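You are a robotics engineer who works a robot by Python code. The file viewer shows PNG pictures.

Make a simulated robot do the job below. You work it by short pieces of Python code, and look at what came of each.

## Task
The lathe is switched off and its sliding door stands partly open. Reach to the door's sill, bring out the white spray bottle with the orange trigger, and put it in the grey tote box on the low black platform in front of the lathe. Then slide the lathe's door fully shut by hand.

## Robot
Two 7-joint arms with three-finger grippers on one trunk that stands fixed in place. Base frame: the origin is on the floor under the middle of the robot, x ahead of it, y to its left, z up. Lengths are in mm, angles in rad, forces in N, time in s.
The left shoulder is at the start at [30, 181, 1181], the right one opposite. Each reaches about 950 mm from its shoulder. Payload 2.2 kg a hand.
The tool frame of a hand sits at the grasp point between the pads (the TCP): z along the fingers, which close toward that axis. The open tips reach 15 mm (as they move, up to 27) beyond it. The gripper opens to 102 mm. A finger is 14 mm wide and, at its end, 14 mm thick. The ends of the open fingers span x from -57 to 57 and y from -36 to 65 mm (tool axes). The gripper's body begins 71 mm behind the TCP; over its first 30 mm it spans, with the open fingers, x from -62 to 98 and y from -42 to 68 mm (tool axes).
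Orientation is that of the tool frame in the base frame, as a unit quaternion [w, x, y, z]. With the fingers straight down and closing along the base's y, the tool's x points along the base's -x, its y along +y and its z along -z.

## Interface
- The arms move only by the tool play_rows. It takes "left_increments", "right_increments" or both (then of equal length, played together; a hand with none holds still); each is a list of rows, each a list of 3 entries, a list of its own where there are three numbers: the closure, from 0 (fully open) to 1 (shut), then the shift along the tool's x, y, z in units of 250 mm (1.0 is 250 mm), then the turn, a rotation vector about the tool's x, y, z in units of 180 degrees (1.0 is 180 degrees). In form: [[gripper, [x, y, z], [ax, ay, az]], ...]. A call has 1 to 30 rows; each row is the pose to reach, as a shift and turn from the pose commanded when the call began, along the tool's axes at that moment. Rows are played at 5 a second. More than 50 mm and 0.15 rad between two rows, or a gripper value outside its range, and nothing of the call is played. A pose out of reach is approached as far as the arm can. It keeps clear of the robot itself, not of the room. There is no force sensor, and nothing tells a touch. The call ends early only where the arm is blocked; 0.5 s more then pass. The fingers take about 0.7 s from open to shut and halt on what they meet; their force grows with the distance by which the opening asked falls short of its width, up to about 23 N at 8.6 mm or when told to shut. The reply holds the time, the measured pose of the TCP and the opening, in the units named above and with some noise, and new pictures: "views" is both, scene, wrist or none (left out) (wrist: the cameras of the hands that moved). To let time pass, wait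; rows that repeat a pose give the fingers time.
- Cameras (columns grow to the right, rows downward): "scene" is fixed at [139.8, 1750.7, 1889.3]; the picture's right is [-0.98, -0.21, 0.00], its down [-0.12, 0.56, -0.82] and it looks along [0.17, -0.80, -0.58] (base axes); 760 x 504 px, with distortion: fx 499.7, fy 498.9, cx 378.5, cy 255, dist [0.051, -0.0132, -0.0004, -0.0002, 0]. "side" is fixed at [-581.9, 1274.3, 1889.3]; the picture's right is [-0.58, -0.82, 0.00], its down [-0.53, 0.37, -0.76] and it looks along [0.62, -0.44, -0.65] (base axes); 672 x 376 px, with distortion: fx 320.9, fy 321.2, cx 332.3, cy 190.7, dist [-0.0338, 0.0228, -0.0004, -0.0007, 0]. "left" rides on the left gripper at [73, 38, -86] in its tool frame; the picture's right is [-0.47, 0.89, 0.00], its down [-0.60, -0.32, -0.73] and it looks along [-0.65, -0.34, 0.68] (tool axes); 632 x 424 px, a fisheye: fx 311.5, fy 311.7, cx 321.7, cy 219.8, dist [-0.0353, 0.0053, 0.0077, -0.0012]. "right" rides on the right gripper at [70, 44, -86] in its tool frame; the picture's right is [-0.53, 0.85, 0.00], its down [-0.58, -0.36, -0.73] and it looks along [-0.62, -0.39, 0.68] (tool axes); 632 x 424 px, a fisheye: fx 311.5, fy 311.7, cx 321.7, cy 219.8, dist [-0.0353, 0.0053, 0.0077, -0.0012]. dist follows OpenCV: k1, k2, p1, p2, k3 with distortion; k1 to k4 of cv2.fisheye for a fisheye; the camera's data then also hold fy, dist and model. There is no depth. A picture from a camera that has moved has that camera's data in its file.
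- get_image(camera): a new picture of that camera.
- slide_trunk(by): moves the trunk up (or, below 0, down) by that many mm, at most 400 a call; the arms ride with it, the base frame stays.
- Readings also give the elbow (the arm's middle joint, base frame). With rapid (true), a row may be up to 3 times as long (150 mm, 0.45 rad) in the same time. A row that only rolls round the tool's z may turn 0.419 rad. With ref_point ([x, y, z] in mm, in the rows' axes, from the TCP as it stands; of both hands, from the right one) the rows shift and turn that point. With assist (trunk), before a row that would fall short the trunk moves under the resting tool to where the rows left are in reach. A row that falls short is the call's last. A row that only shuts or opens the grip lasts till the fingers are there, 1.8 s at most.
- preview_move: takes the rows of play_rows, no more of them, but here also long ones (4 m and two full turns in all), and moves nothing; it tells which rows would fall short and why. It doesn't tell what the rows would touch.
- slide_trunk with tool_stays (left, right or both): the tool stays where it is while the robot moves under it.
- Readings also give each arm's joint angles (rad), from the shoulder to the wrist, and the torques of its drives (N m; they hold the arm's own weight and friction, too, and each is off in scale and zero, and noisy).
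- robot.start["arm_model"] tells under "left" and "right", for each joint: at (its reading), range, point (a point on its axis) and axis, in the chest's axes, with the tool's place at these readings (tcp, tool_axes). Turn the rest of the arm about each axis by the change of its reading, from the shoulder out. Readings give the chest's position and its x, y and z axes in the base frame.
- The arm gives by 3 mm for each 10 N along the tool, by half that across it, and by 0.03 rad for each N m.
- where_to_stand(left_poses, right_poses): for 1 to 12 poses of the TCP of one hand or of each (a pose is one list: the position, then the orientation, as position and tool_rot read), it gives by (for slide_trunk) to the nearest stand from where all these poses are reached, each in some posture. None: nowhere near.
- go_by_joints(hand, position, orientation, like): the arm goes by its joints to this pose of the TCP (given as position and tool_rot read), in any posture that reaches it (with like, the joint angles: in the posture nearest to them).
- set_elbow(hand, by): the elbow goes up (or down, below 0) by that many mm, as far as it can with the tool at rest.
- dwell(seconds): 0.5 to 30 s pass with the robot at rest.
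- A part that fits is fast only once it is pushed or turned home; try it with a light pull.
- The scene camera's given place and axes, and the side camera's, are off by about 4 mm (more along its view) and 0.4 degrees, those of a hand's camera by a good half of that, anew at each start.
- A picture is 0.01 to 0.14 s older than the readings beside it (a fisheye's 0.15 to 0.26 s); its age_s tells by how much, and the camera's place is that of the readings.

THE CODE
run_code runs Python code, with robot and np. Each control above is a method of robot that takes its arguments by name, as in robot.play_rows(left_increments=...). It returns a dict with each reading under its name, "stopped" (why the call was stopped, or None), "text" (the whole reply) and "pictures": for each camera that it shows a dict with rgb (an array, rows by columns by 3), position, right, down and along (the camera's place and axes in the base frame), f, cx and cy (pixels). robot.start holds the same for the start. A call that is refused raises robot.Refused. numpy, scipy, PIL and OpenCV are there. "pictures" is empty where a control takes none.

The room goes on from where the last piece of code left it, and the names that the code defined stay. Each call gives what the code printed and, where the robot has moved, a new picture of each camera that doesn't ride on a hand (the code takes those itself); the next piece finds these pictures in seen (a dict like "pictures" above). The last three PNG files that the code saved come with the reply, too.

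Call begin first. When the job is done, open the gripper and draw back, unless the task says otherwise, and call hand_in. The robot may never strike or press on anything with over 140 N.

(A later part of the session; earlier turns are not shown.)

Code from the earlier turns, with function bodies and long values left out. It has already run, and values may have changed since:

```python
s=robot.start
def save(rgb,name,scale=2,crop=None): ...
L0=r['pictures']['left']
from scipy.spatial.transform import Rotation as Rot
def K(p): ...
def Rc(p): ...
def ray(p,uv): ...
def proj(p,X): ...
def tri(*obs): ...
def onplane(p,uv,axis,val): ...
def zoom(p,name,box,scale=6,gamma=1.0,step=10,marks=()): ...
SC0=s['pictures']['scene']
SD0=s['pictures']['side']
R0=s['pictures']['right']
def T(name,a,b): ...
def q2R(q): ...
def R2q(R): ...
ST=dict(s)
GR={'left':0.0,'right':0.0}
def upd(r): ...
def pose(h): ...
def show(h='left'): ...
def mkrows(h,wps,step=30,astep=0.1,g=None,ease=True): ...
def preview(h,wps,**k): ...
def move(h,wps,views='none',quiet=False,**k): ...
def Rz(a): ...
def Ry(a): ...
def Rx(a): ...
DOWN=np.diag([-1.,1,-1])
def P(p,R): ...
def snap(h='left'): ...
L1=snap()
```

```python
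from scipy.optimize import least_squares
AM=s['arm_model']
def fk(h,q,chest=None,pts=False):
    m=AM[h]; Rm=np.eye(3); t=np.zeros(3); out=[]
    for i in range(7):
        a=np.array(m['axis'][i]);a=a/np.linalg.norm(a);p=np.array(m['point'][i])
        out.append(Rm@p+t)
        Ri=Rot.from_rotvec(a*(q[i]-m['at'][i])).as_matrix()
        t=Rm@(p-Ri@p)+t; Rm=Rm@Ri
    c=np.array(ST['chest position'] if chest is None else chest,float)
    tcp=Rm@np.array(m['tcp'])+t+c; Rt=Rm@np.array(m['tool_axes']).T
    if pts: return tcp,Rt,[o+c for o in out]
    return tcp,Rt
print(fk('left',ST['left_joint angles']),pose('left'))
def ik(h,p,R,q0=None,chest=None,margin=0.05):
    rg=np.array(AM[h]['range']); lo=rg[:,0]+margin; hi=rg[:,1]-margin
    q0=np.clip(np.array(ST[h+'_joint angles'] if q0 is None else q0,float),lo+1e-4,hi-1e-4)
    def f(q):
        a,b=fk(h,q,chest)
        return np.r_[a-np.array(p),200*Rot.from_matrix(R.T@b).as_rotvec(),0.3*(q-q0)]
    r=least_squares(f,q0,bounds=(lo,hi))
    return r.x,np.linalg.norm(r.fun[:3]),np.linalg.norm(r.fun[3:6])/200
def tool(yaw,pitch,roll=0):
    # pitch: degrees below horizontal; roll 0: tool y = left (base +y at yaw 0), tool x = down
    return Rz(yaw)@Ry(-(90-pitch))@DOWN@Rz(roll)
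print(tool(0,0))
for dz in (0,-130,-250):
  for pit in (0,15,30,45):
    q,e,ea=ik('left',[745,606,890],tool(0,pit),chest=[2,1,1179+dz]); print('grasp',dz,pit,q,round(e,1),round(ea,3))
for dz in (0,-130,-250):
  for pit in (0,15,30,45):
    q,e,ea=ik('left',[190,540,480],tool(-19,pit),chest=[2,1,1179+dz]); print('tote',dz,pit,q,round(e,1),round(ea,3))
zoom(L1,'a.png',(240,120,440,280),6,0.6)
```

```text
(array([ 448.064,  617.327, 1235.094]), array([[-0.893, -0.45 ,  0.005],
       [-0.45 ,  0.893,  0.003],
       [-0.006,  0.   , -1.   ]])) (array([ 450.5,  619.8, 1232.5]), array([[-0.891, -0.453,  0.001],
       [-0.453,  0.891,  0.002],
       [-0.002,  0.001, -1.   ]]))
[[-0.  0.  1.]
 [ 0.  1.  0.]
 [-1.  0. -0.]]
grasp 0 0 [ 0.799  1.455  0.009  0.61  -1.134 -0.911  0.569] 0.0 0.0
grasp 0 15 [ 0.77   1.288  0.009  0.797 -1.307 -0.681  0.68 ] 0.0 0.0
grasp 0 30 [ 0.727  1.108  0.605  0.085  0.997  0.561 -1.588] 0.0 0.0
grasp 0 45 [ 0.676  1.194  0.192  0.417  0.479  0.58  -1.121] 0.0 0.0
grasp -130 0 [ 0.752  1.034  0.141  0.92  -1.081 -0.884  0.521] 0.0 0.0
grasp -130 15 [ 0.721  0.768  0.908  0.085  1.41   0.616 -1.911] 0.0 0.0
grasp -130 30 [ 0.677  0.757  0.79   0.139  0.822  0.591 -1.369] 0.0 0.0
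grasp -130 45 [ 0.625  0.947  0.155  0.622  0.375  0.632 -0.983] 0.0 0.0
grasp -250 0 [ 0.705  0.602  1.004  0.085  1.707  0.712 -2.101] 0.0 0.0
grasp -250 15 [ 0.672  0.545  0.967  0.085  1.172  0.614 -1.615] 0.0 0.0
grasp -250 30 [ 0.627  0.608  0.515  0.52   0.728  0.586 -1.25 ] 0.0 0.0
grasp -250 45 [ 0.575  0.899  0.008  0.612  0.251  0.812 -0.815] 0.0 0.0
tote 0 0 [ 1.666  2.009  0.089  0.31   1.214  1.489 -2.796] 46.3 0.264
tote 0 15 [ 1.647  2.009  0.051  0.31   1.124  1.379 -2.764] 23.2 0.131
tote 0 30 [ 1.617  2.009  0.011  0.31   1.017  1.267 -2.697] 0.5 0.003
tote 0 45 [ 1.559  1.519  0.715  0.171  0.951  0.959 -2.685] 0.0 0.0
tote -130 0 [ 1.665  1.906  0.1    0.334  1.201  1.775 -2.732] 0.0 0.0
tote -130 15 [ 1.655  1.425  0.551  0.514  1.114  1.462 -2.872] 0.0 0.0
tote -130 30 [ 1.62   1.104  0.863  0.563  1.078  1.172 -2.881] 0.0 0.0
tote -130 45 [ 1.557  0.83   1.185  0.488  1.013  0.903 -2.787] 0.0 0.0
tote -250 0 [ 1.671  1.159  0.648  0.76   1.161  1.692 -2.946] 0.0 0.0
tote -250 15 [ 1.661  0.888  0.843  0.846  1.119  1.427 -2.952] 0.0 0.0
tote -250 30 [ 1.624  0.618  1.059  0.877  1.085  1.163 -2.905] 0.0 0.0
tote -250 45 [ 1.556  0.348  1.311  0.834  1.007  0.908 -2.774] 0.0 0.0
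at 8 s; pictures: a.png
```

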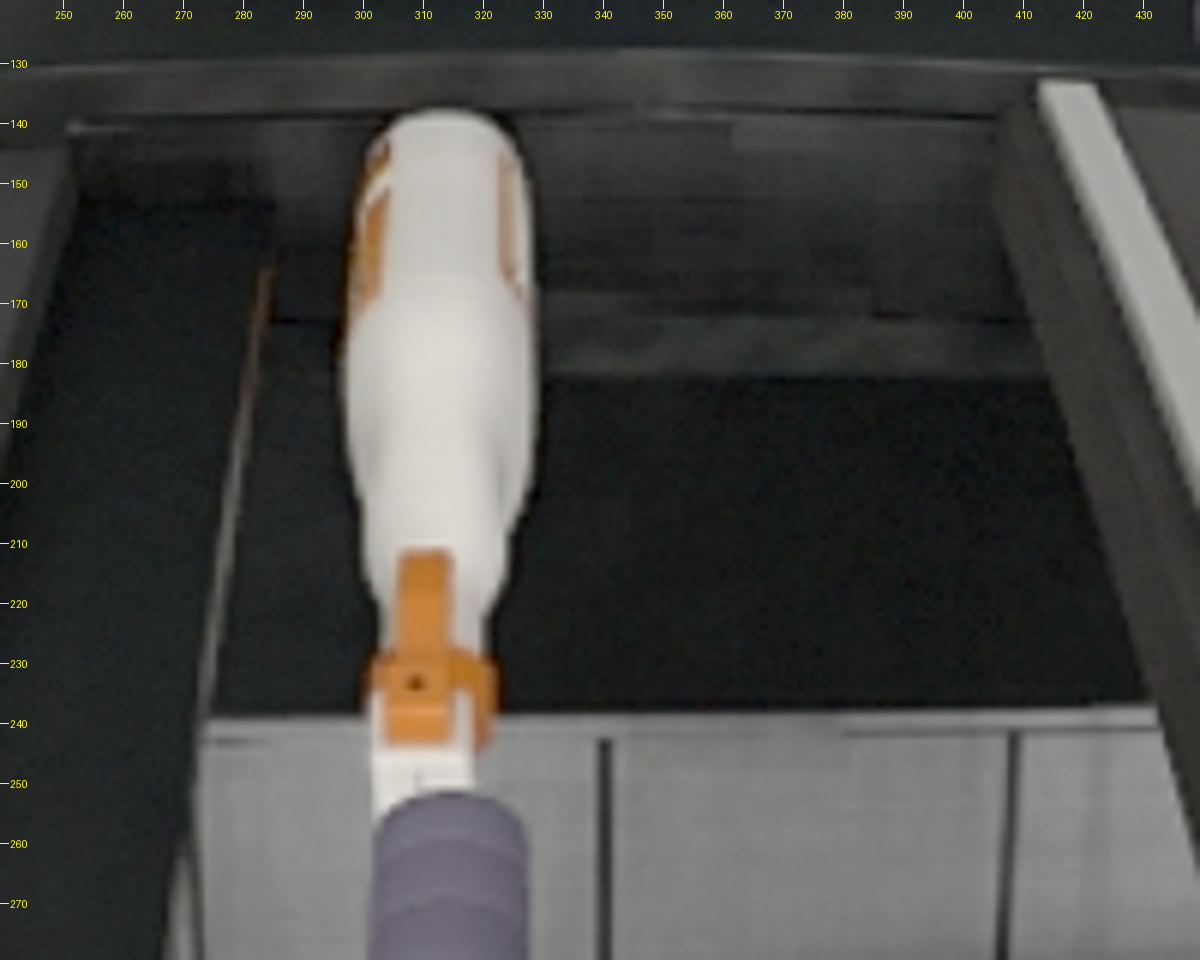

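```python
wps=[([450,620,1200],tool(0,90,-120))]
preview('left',wps,astep=0.12)
q=ST['left_joint angles']
for p,R in [([450,620,1200],tool(0,90,-120)),([480,615,1120],tool(0,50,-120)),([510,611,1055],tool(0,10,-120)),([733,611,1013],tool(0,10,-120))]:
    q,e,ea=ik('left',p,R,q0=q); print(q,round(e,1),round(ea,3),fk('left',q,pts=True)[2][3])
preview('left',wps+[([510,611,1055],tool(0,10,-120)),([733,611,1013],tool(0,10,-120))],astep=0.2,step=50)
```

```text
14 rows: every row is in reach
[ 0.663  0.41   0.051  1.048 -0.277  1.421  1.444] 0.0 0.0 [ 179.982  401.489 1444.075]
[0.883 0.059 0.475 1.361 0.59  0.632 0.712] 0.0 0.0 [ 116.993  393.49  1453.452]
[ 1.039  0.107  0.976  1.123  1.804  0.999 -0.484] 0.0 0.0 [ 132.063  427.122 1346.985]
[ 0.754  0.8    0.556  0.639  1.822  0.708 -0.292] 0.0 0.0 [ 266.533  435.074 1230.472]
21 rows: every row is in reach
at 8 s; pictures: scene, side
```

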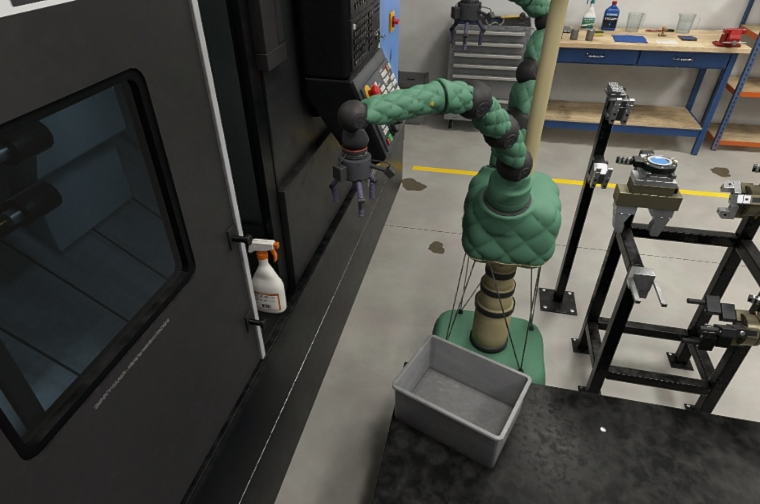

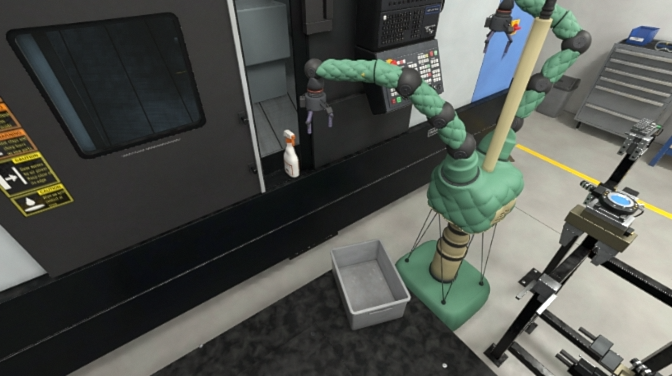

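```python
r=move('left',[([500,740,1060],tool(0,65,-27))])
robot.dwell(seconds=0.5)
L2=snap(); save(L2['rgb'],'left.png',2)
```

```text
left t 10.6 pos [499.1, 740.7, 1061.2] rot [0.211, -0.227, 0.949, -0.052] w 99.9 
  q [0.929, 0.665, 0.075, 0.895, 0.185, 0.981, -0.599] 
  tau [-3.88, -36.9, -14.46, -11.09, 0.78, -0.3, -0.07] elbow [195.5, 473.5, 1351.5] chest [2.2, 1.2, 1179.3] stopped None
at 11 s; pictures: scene, side, left.png
```

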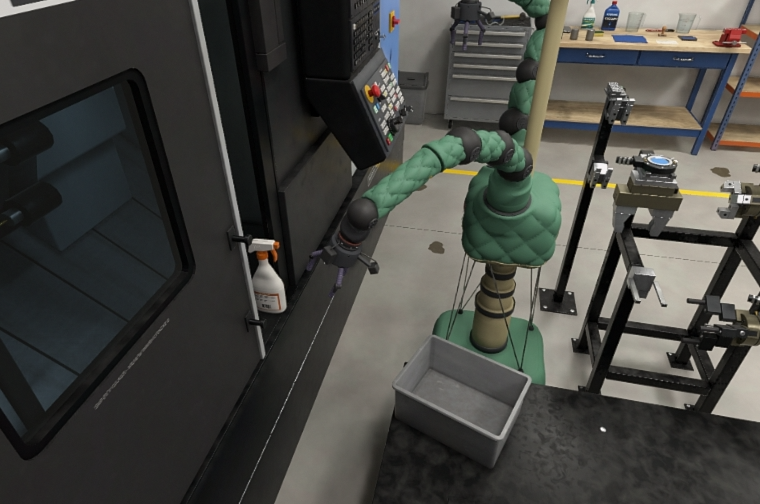

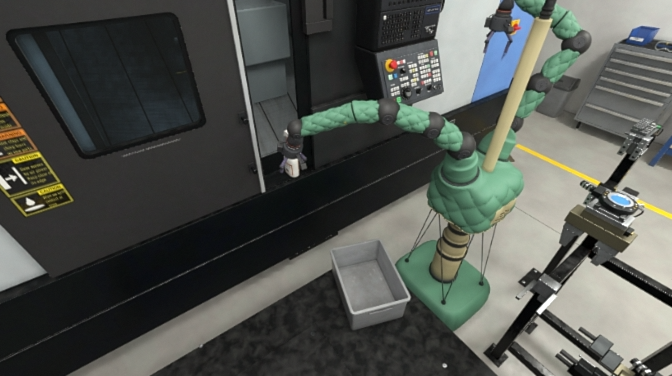

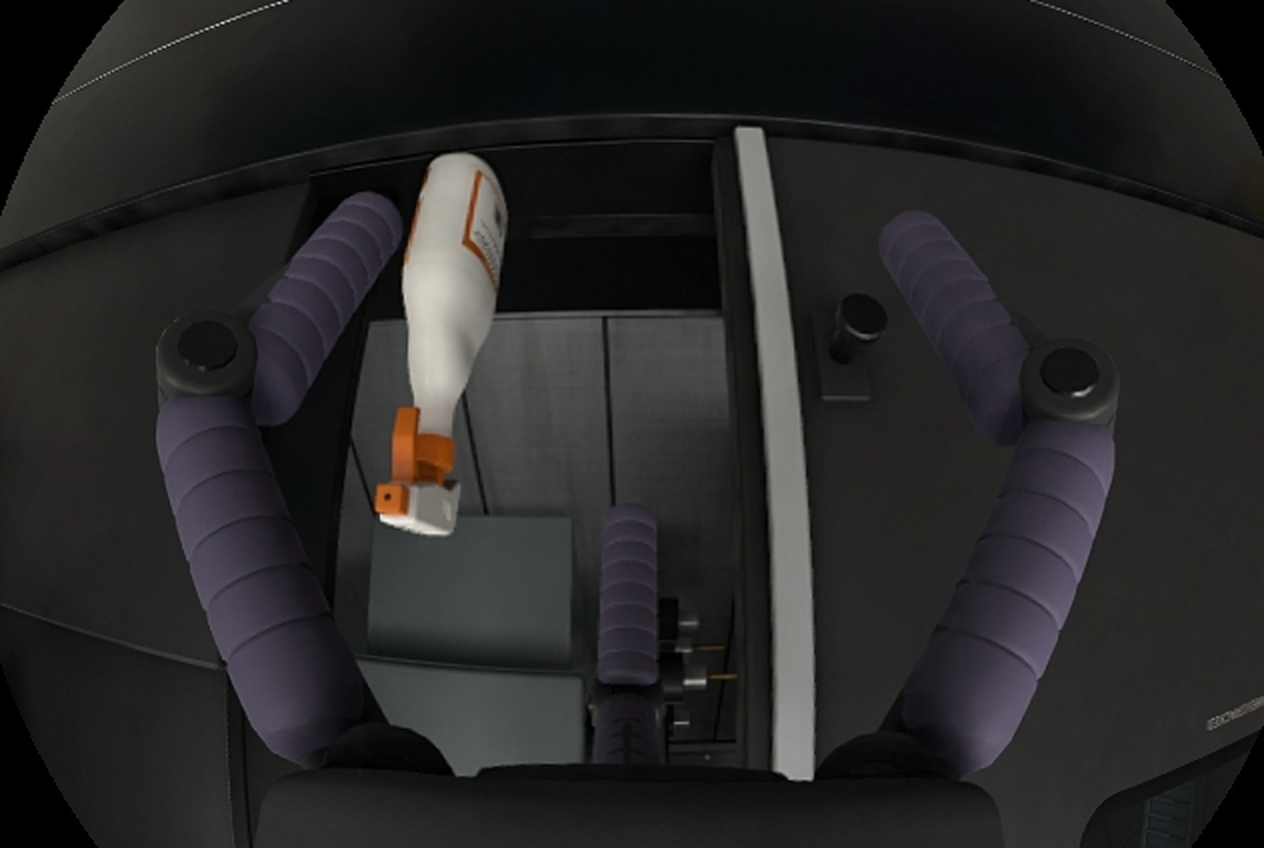

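```python
zoom(L2,'a.png',(140,55,290,280),4.5,0.6)
zoom(L2,'b.png',(330,45,480,230),5.5,0.45)
r=move('left',[([470,640,1100],tool(0,60,-120))],astep=0.11)
r=move('left',[([520,611,1053],tool(0,10,-120))],astep=0.08)
upd(robot.dwell(seconds=0.5))
L3=snap(); save(L3['rgb'],'left.png',2)
```

```text
left t 14.6 pos [471.8, 640.0, 1099.0] rot [-0.127, 0.839, -0.48, 0.223] w 99.9 
  q [0.873, 0.255, 0.211, 1.396, 0.3, 0.707, 0.962] 
  tau [-3.39, -30.12, -13.28, -10.2, 0.83, -0.13, 0.02] elbow [138.4, 410.0, 1447.1] chest [2.5, 0.7, 1178.5] stopped None
left t 17.5 pos [519.6, 611.3, 1052.4] rot [-0.322, 0.662, -0.385, 0.557] w 99.9 
  q [1.026, 0.239, 0.71, 1.328, 1.857, 1.012, -0.574] 
  tau [-2.74, -29.19, -12.75, -8.27, 0.99, 1.37, -0.05] elbow [143.8, 448.5, 1361.9] chest [0.7, 1.9, 1180.6] stopped None
at 18 s; pictures: scene, side, a.png, b.png, left.png
```

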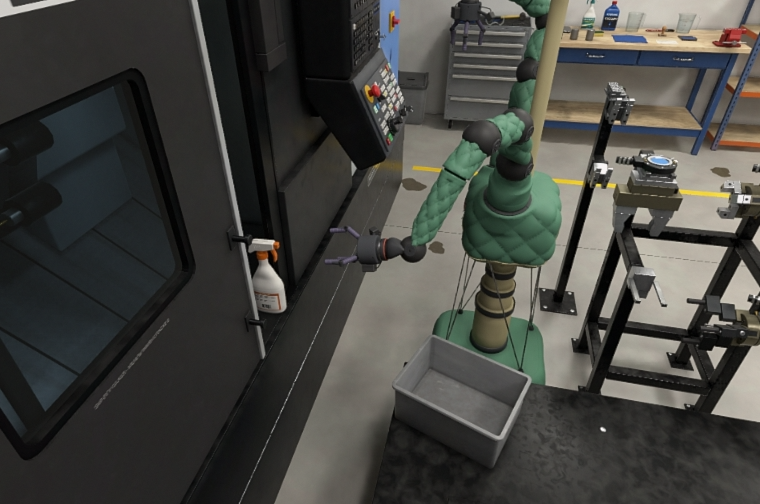

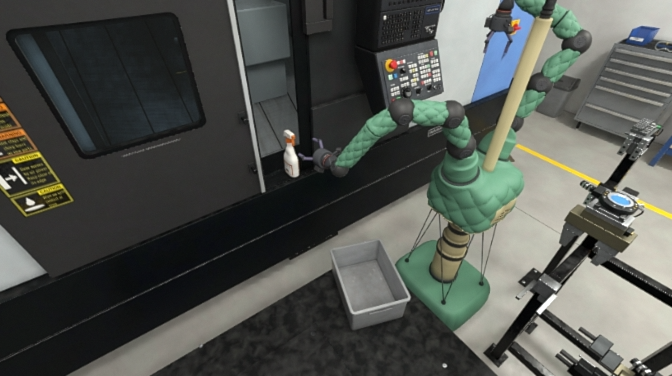

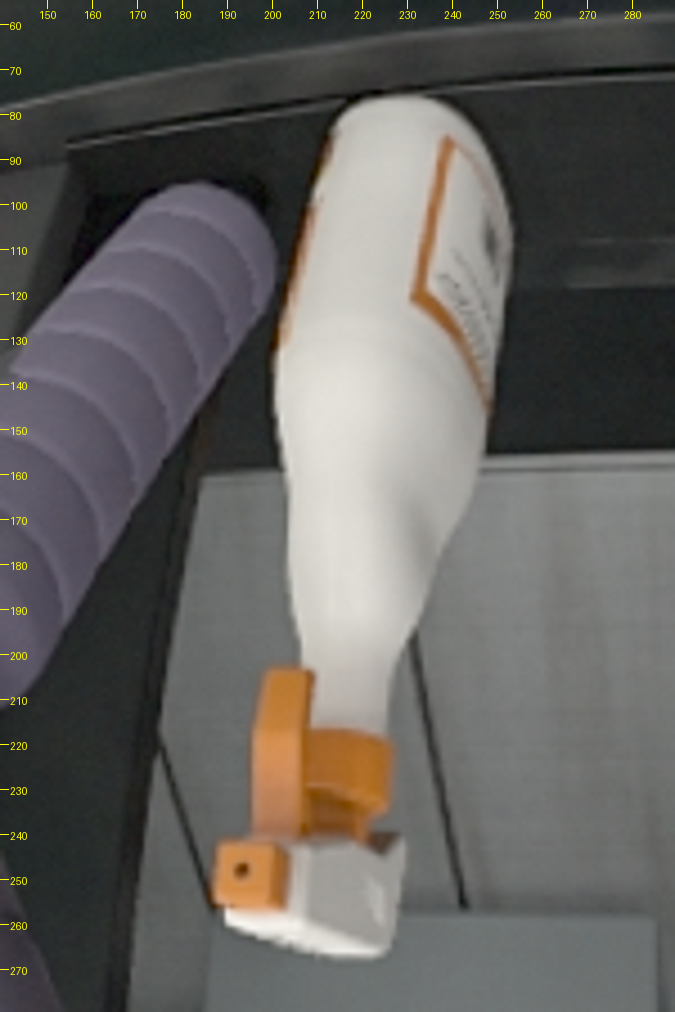

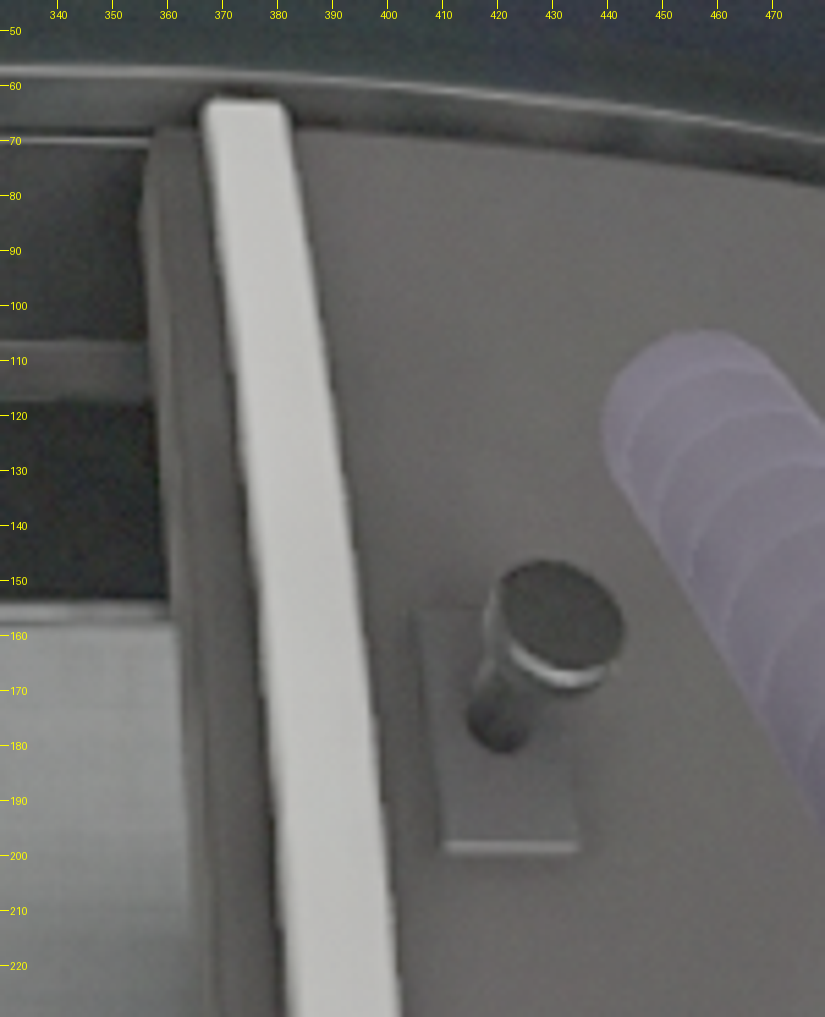

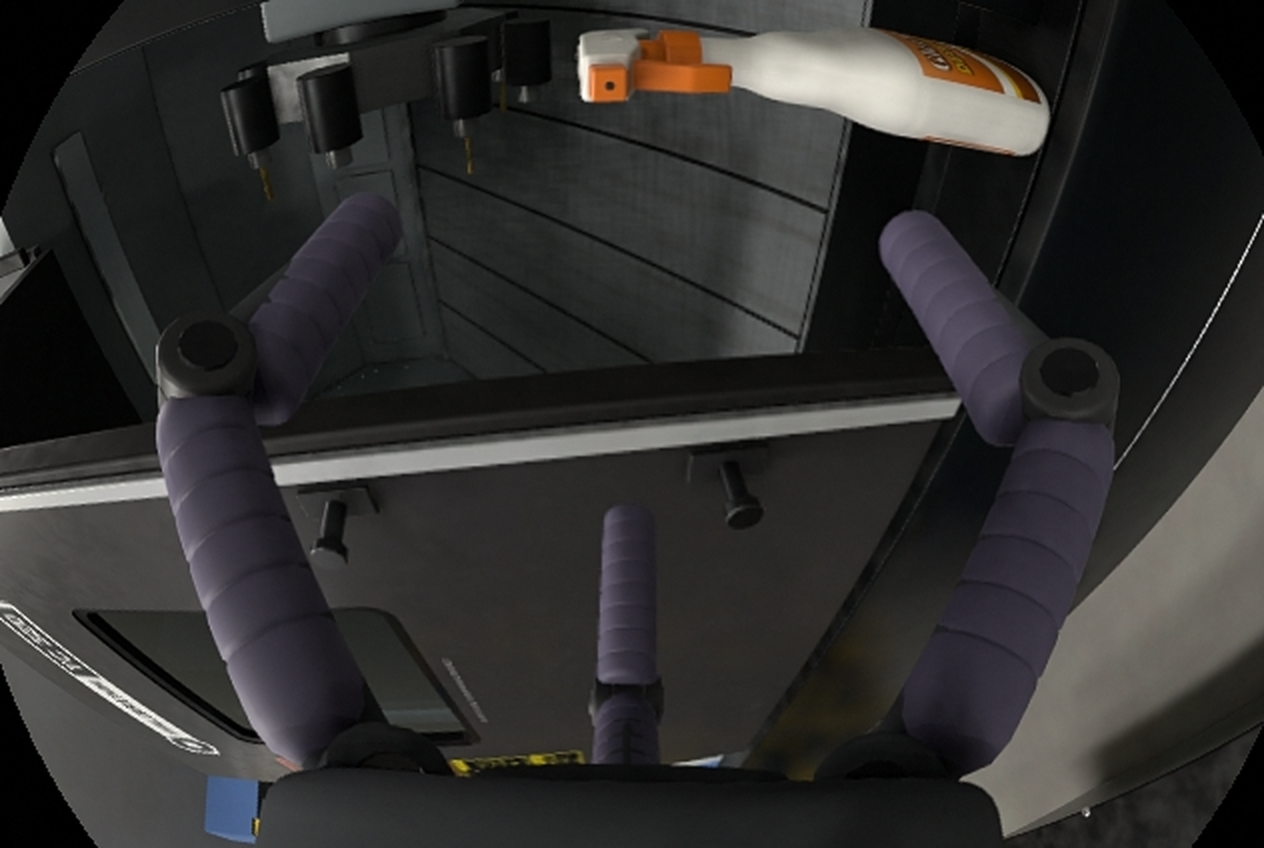

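```python
zoom(L3,'a.png',(280,0,400,70),10,0.7)
zoom(L3,'b.png',(320,160,500,280),7,0.45)
print('nozzle hole',tri((L1,(308.7,233.2)),(L2,(193,248)),(L3,(304.5,42.5))))
print('lower knob face',tri((L2,(430.5,157)),(L3,(372,256.5))))
print('upper knob face',tri((L1,(534.5,331)),(L3,(165,279))))
```

```text
nozzle hole (array([ 701.493,  596.909, 1033.596]), [1.9, 2.2, 3.4])
lower knob face (array([656.991, 851.607, 950.036]), [3.3, 3.3])
upper knob face (array([ 654.865,  853.245, 1226.163]), [2.5, 2.5])
at 18 s; pictures: a.png, b.png
```

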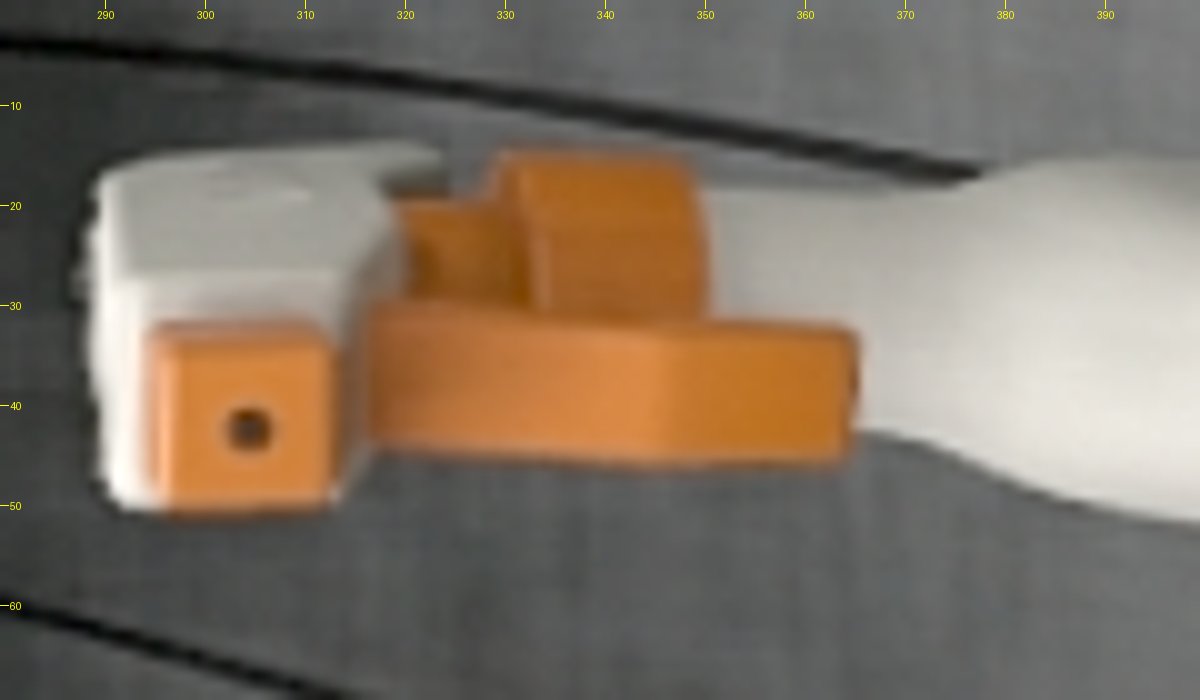

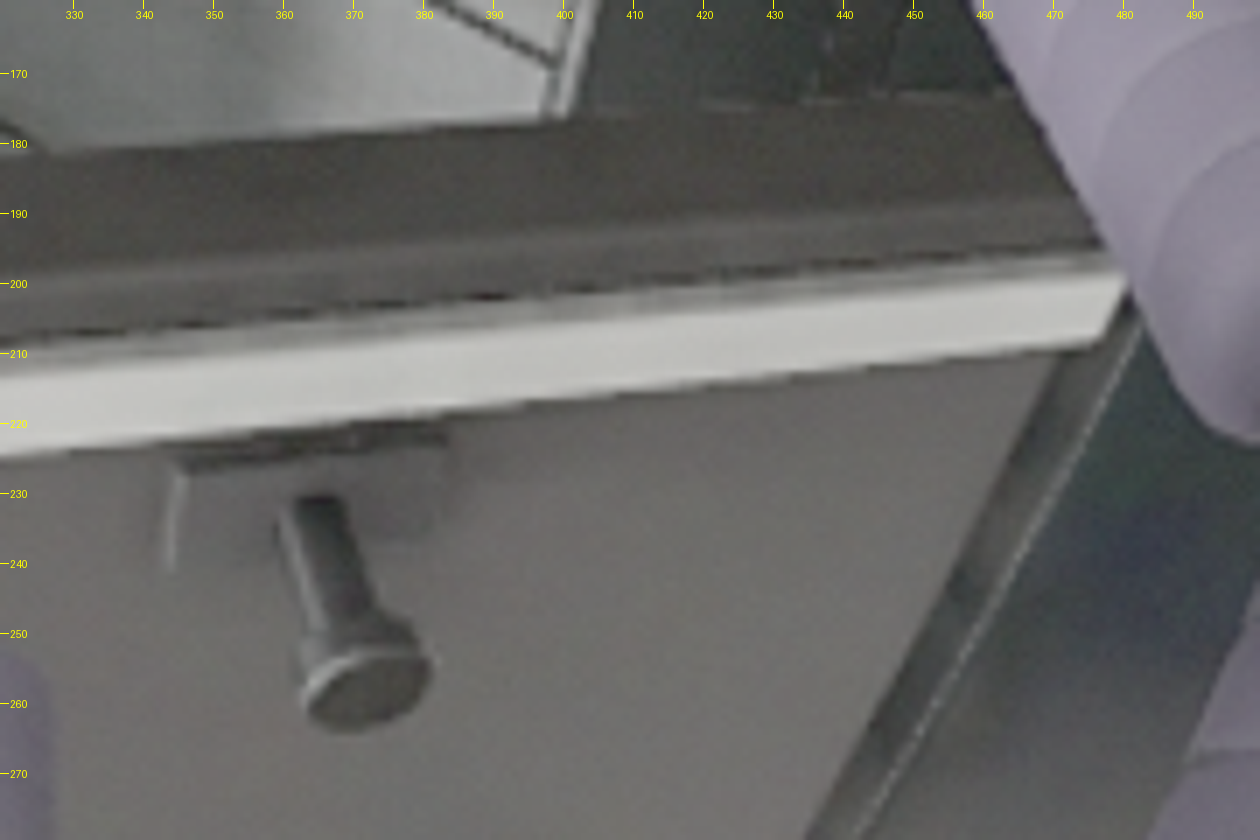

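```python
p,R=pose('left')
tips=[np.array([58*np.cos(a),58*np.sin(a),8]) for a in np.radians([90,-30,210])]
for t in tips: print(proj(L3,p+R@t))
zoom(L3,'a.png',(130,80,230,180),8,0.7,marks=[p+R@t for t in tips])
zoom(L3,'b.png',(410,80,510,180),8,0.7,marks=[p+R@t for t in tips])
zoom(L3,'c.png',(265,220,365,320),8,0.7,marks=[p+R@t for t in tips])
print(R.T@(L3['position']-p), Rc(L3)@R)
```

```text
[460.195 140.507]
[187.328 130.764]
[317.869 272.039]
[ 74.006  38.665 -84.847] [[-0.465  0.885  0.001]
 [-0.603 -0.316 -0.733]
 [-0.648 -0.341  0.681]]
at 18 s; pictures: a.png, b.png, c.png
```

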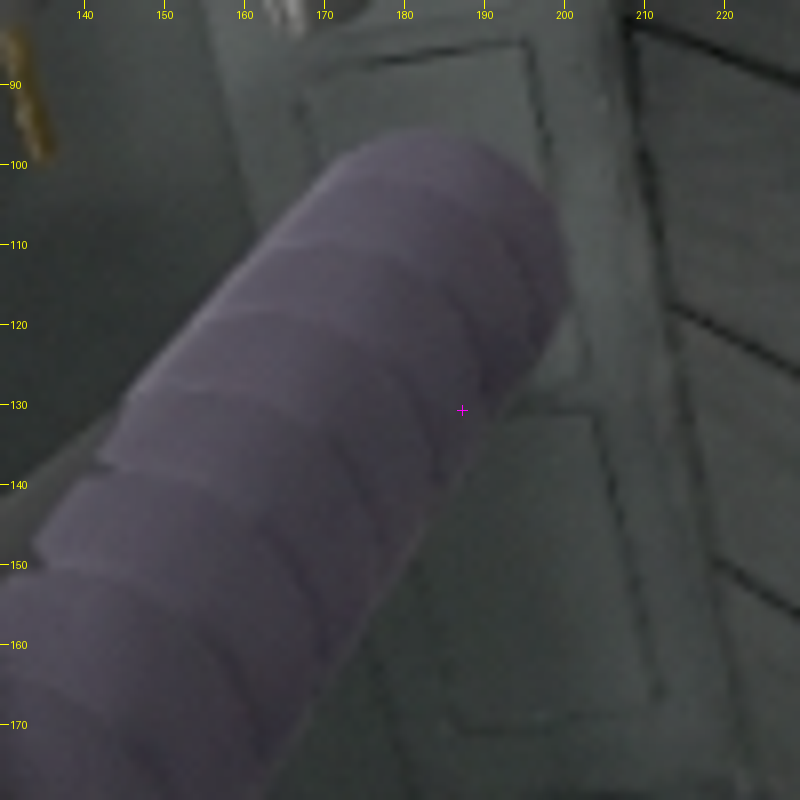

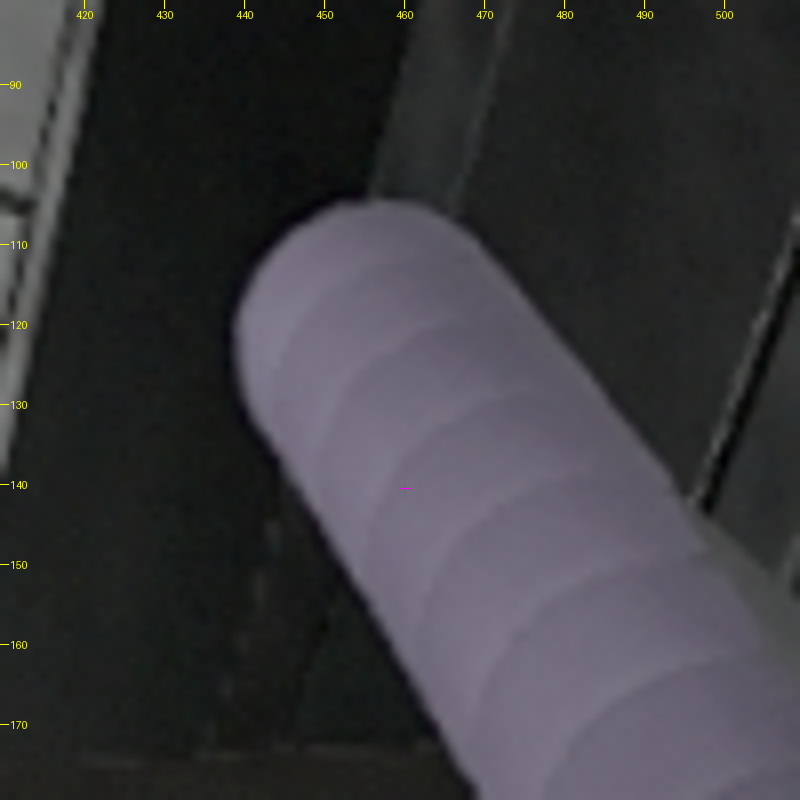

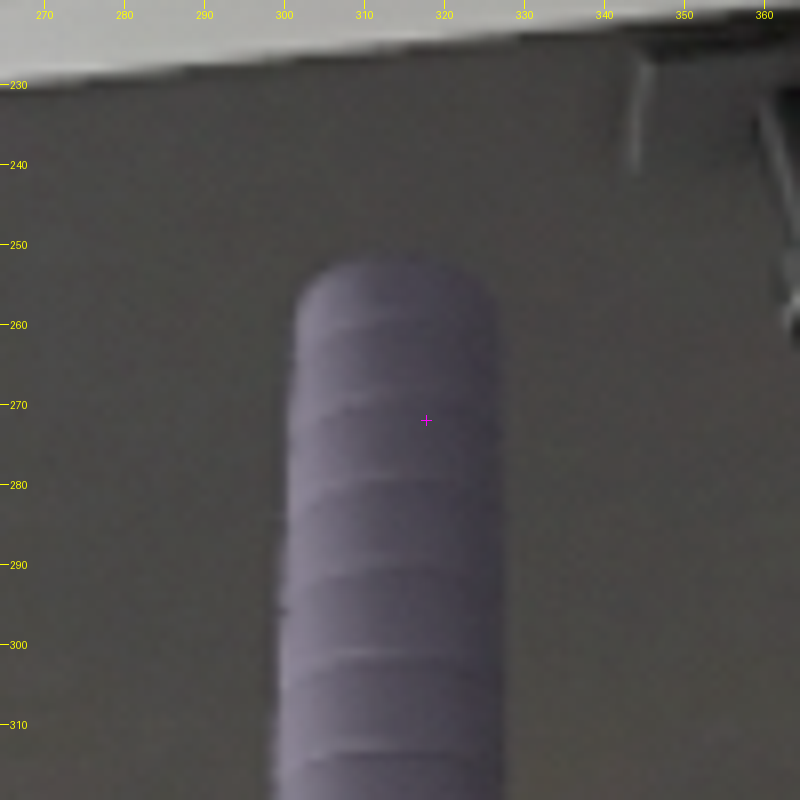

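```python
def look(p,R,**k):
    move('left',[(p,R)],quiet=True,**k); upd(robot.dwell(seconds=0.5)); show()
    c=snap(); c['pose']=pose('left'); return c
L4=look([600,600,1020],tool(0,10,-120))
L5=look([600,600,1020],tool(0,10,-30),astep=0.14)
L6=look([600,600,1020],tool(0,10,-200),astep=0.14)
save(L4['rgb'],'a.png',2);save(L5['rgb'],'b.png',2);save(L6['rgb'],'c.png',2)
```

```text
left t 19.7 pos [599.5, 599.3, 1019.3] rot [-0.324, 0.663, -0.382, 0.556] w 99.9 
  q [0.901, 0.422, 0.684, 1.159, 1.962, 0.916, -0.602] 
  tau [-4.24, -32.98, -13.29, -8.27, 0.8, 1.42, -0.05] elbow [193.7, 449.9, 1319.0] chest [1.0, 1.9, 1180.5] stopped None
left t 23.1 pos [600.4, 599.0, 1021.1] rot [0.619, -0.198, 0.742, -0.167] w 99.9 
  q [0.901, 0.321, 0.932, 0.93, 1.888, 0.885, -2.065] 
  tau [-4.31, -31.36, -13.76, -8.88, 0.95, 1.28, -0.02] elbow [182.7, 432.9, 1301.7] chest [1.0, 1.9, 1180.5] stopped None
left t 28.7 pos [598.7, 600.7, 1018.6] rot [0.113, 0.753, 0.134, 0.634] w 99.9 
  q [0.904, 0.504, 0.511, 1.283, 1.974, 0.935, 0.768] 
  tau [-4.49, -32.97, -12.99, -8.26, 0.76, 1.42, -0.05] elbow [196.3, 455.6, 1326.5] chest [1.1, 2.0, 1180.5] stopped None
at 29 s; pictures: scene, side, a.png, b.png, c.png
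```

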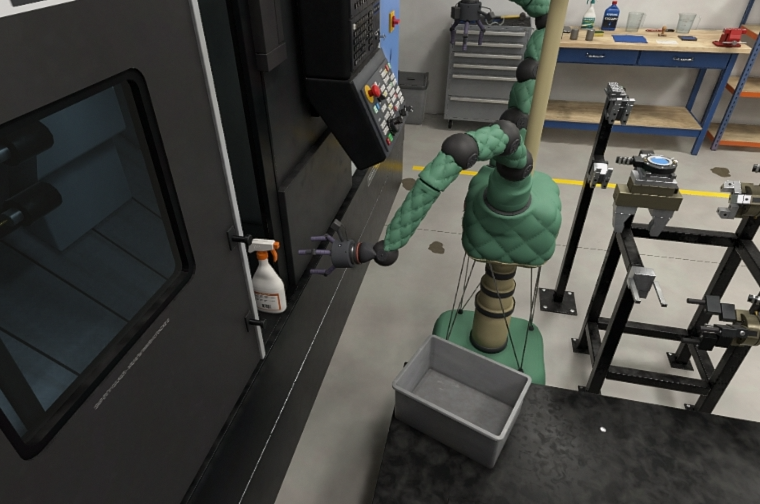

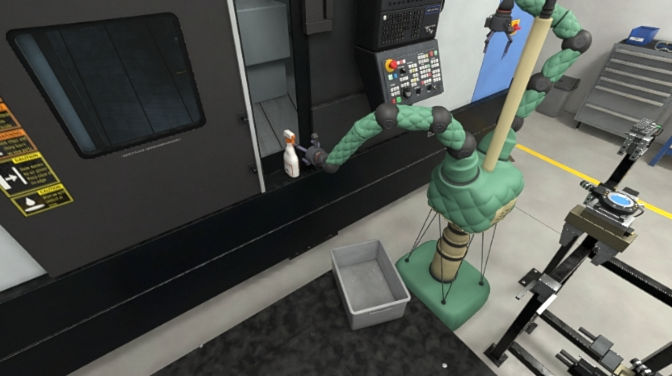

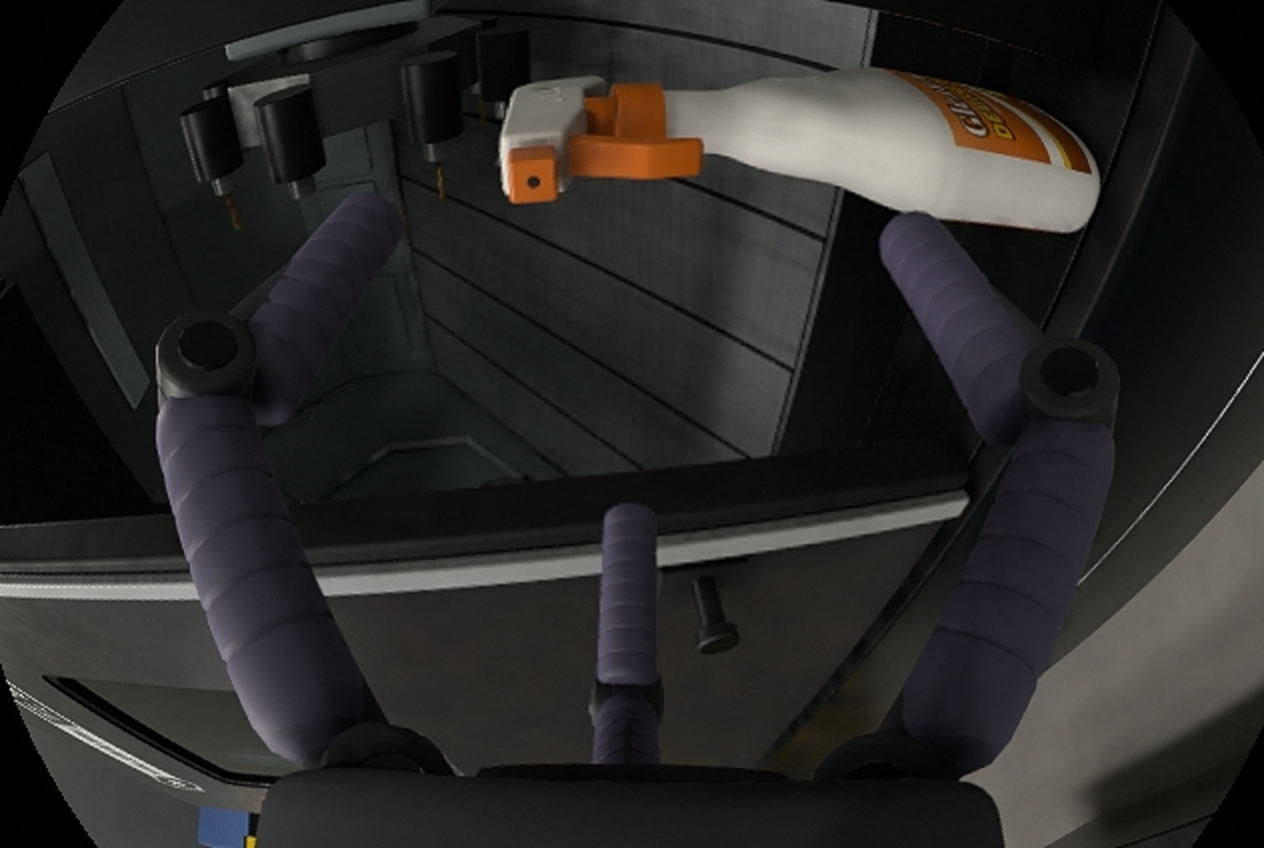

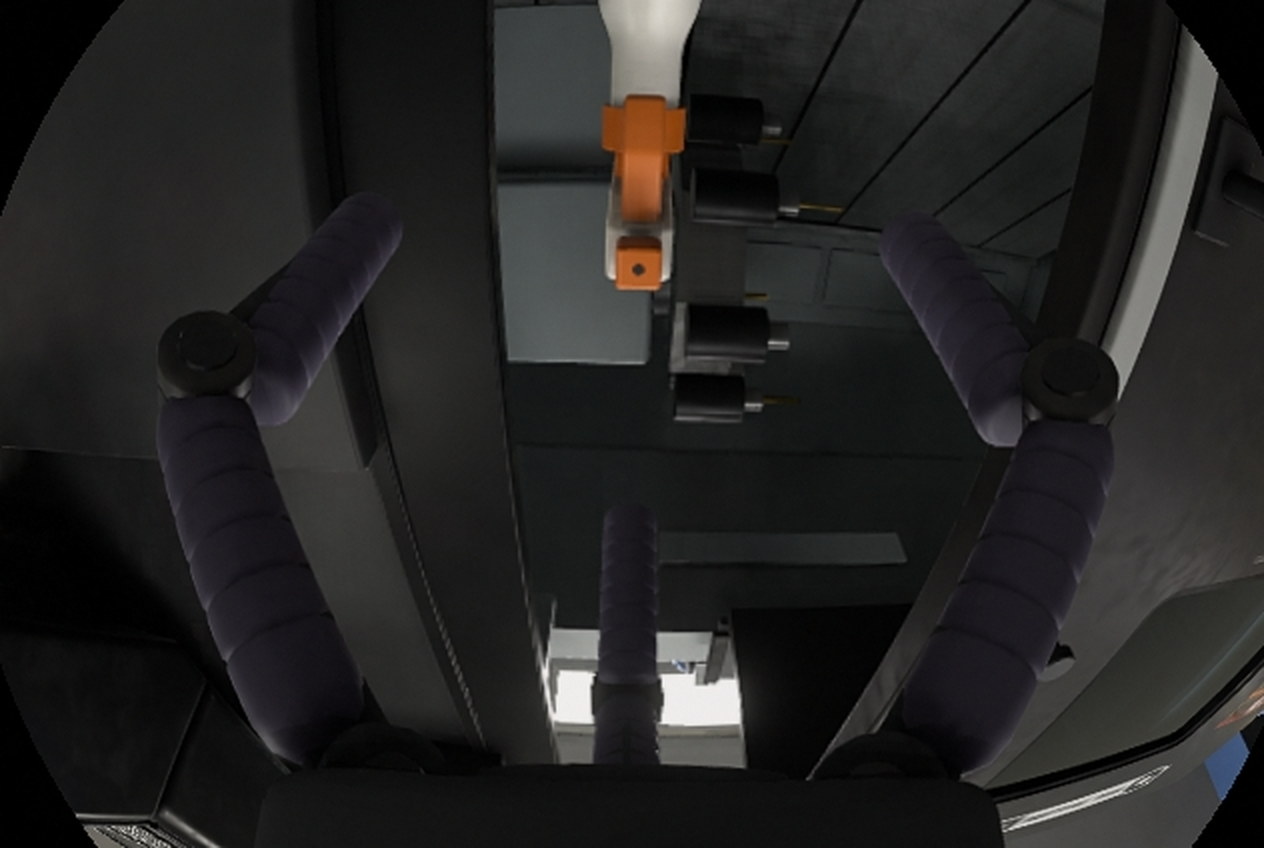

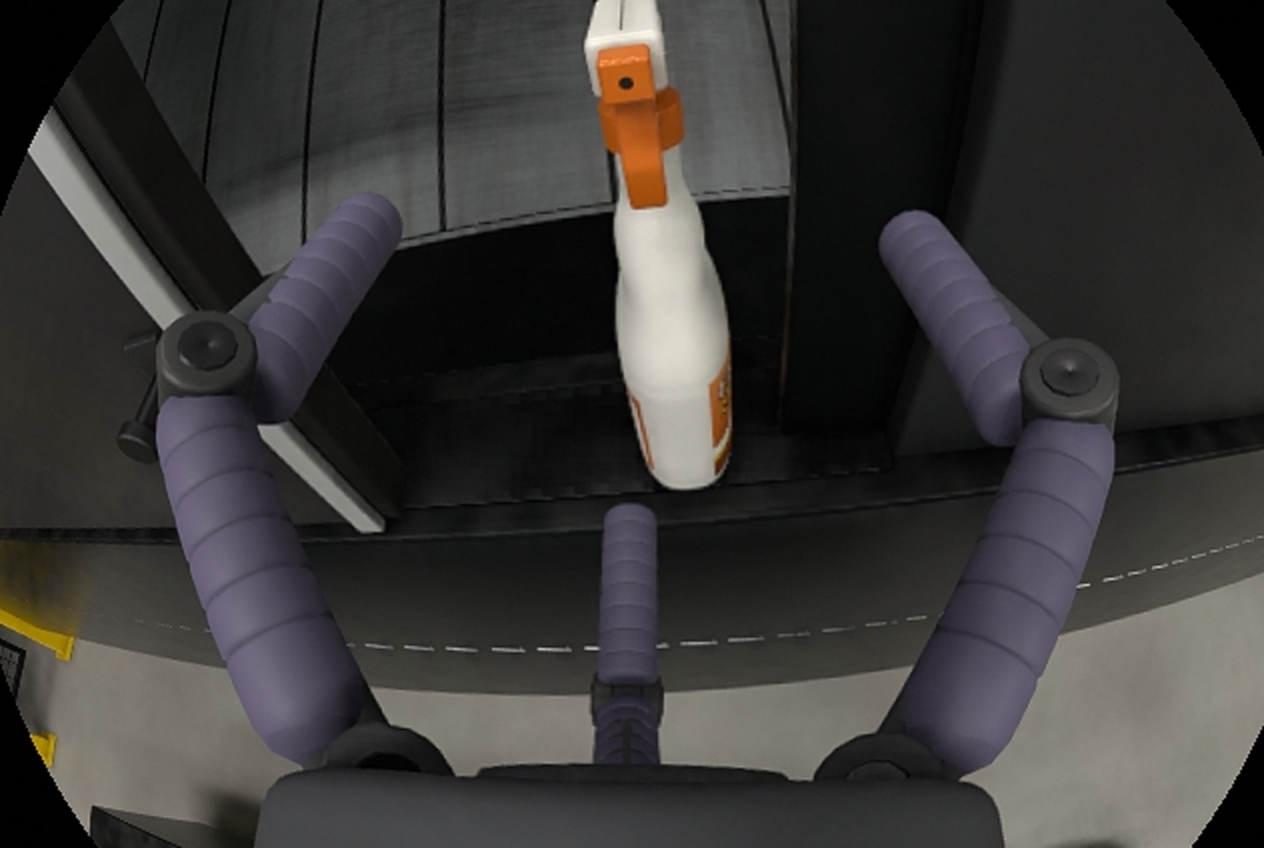

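```python
def h2(x,y): return ((x+.5)/2-.5,(y+.5)/2-.5)
V={'1':L1,'2':L2,'3':L3,'4':L4,'5':L5,'6':L6}
OBS={
 'noz':{'1':(308.7,233.2),'2':(193,248),'3':(304.3,42.3),'4':h2(533.5,182),'5':h2(638,269),'6':h2(626,83)},
 'trig':{'1':(310,211),'2':(203.5,203),'3':(364.7,39.5),'4':h2(700,159),'5':h2(645,96),'6':h2(650,207)},
 'knobL':{'2':(430.5,157),'3':(372,257.5),'4':h2(717,643)},
 'knobU':{'1':h2(1070,662),'3':h2(330,560)},
 'strip_r':{'1':(412.5,133.5),'2':(367,63),'3':(480,199),'4':h2(968,501),'6':h2(385,531)},
 'strip_l':{'1':(421.5,133.5),'2':(380.5,63),'3':(476,208),'4':h2(961,515),'6':h2(361,533)},
 'drill1':{'3':h2(470,172),'4':h2(442,197),'5':h2(840,209)},
 'drill2':{'3':h2(268,199),'4':h2(237,228),'5':h2(800,401)},
}
def corr(c,x):
    d=dict(c); Rm=Rc(c).T
    Rn=Rm@Rot.from_rotvec(x[3:6]).as_matrix()
    d['position']=np.array(c['position'])+Rm@x[:3]; d['right'],d['down'],d['along']=Rn.T
    return d
names=list(OBS); vs=list(V)
X0=np.array([tri(*[(V[v],uv) for v,uv in OBS[n].items()])[0] for n in names])
def res(z):
    x=z[:6]; pv=z[6:6+6*len(vs)].reshape(-1,6); X=z[6+6*len(vs):].reshape(-1,3)
    out=[x[:3]/2.5,x[3:]/0.005,(pv[:,:3]/0.6).ravel(),(pv[:,3:]/0.0015).ravel()]
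    C={v:corr(V[v],x+pv[i]) for i,v in enumerate(vs)}
    for n,Xn in zip(names,X):
        for v,uv in OBS[n].items(): out.append((proj(C[v],Xn)-np.array(uv))/0.6)
    return np.concatenate(out)
z0=np.r_[np.zeros(6+6*len(vs)),X0.ravel()]
print('before',np.sqrt(np.mean(res(z0)**2)))
rr=least_squares(res,z0,loss='soft_l1',x_scale='jac')
print('after',np.sqrt(np.mean(rr.fun**2)))
CX=rr.x[:6]; print(CX[:3],np.degrees(CX[3:]))
PT=dict(zip(names,rr.x[6+6*len(vs):].reshape(-1,3)))
cov=np.linalg.inv(rr.jac.T@rr.jac); sd=np.sqrt(np.diag(cov))[6+6*len(vs):].reshape(-1,3)
for n,s_,x0 in zip(names,sd,X0): print(n,PT[n].round(1),s_.round(1),x0.round(1))
C1,C2,C3,C4,C5,C6=[corr(V[v],CX+rr.x[6+6*i:12+6*i]) for i,v in enumerate(vs)]
zoom(C4,'a.png',(240,20,400,115),8,0.7)
zoom(C5,'b.png',(280,0,370,155),7,0.7)
zoom(C6,'c.png',(270,0,390,255),4,0.7)
```

```text
before 2.5474568380083027
after 0.47680246251268843
[1.403 2.228 3.52 ] [-0.036 -0.017 -0.173]
noz [ 703.5  600.  1033.7] [1.2 0.5 0.6] [ 705.1  597.8 1033.4]
trig [718.6 599.9 975.5] [1.4 0.5 0.7] [721. 598. 974.]
knobL [653.4 850.7 952.4] [1.4 1.6 1.3] [654.  850.1 952.3]
knobU [ 654.3  855.2 1224. ] [1.8 2.  1.4] [ 653.6  852.8 1226.3]
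strip_r [694.5 803.9 776.7] [1.7 1.5 2.6] [695.8 805.  774. ]
strip_l [695.9 824.2 773.2] [1.6 1.8 2.7] [697.3 825.8 770.3]
drill1 [1369.8  895.3 1169.5] [25.9  9.6  4.7] [1416.1  910.3 1176.7]
drill2 [1423.7  905.8 1541.8] [29.5 10.8 16.5] [1466.6  917.7 1564.8]
at 29 s; pictures: a.png, b.png, c.png
```

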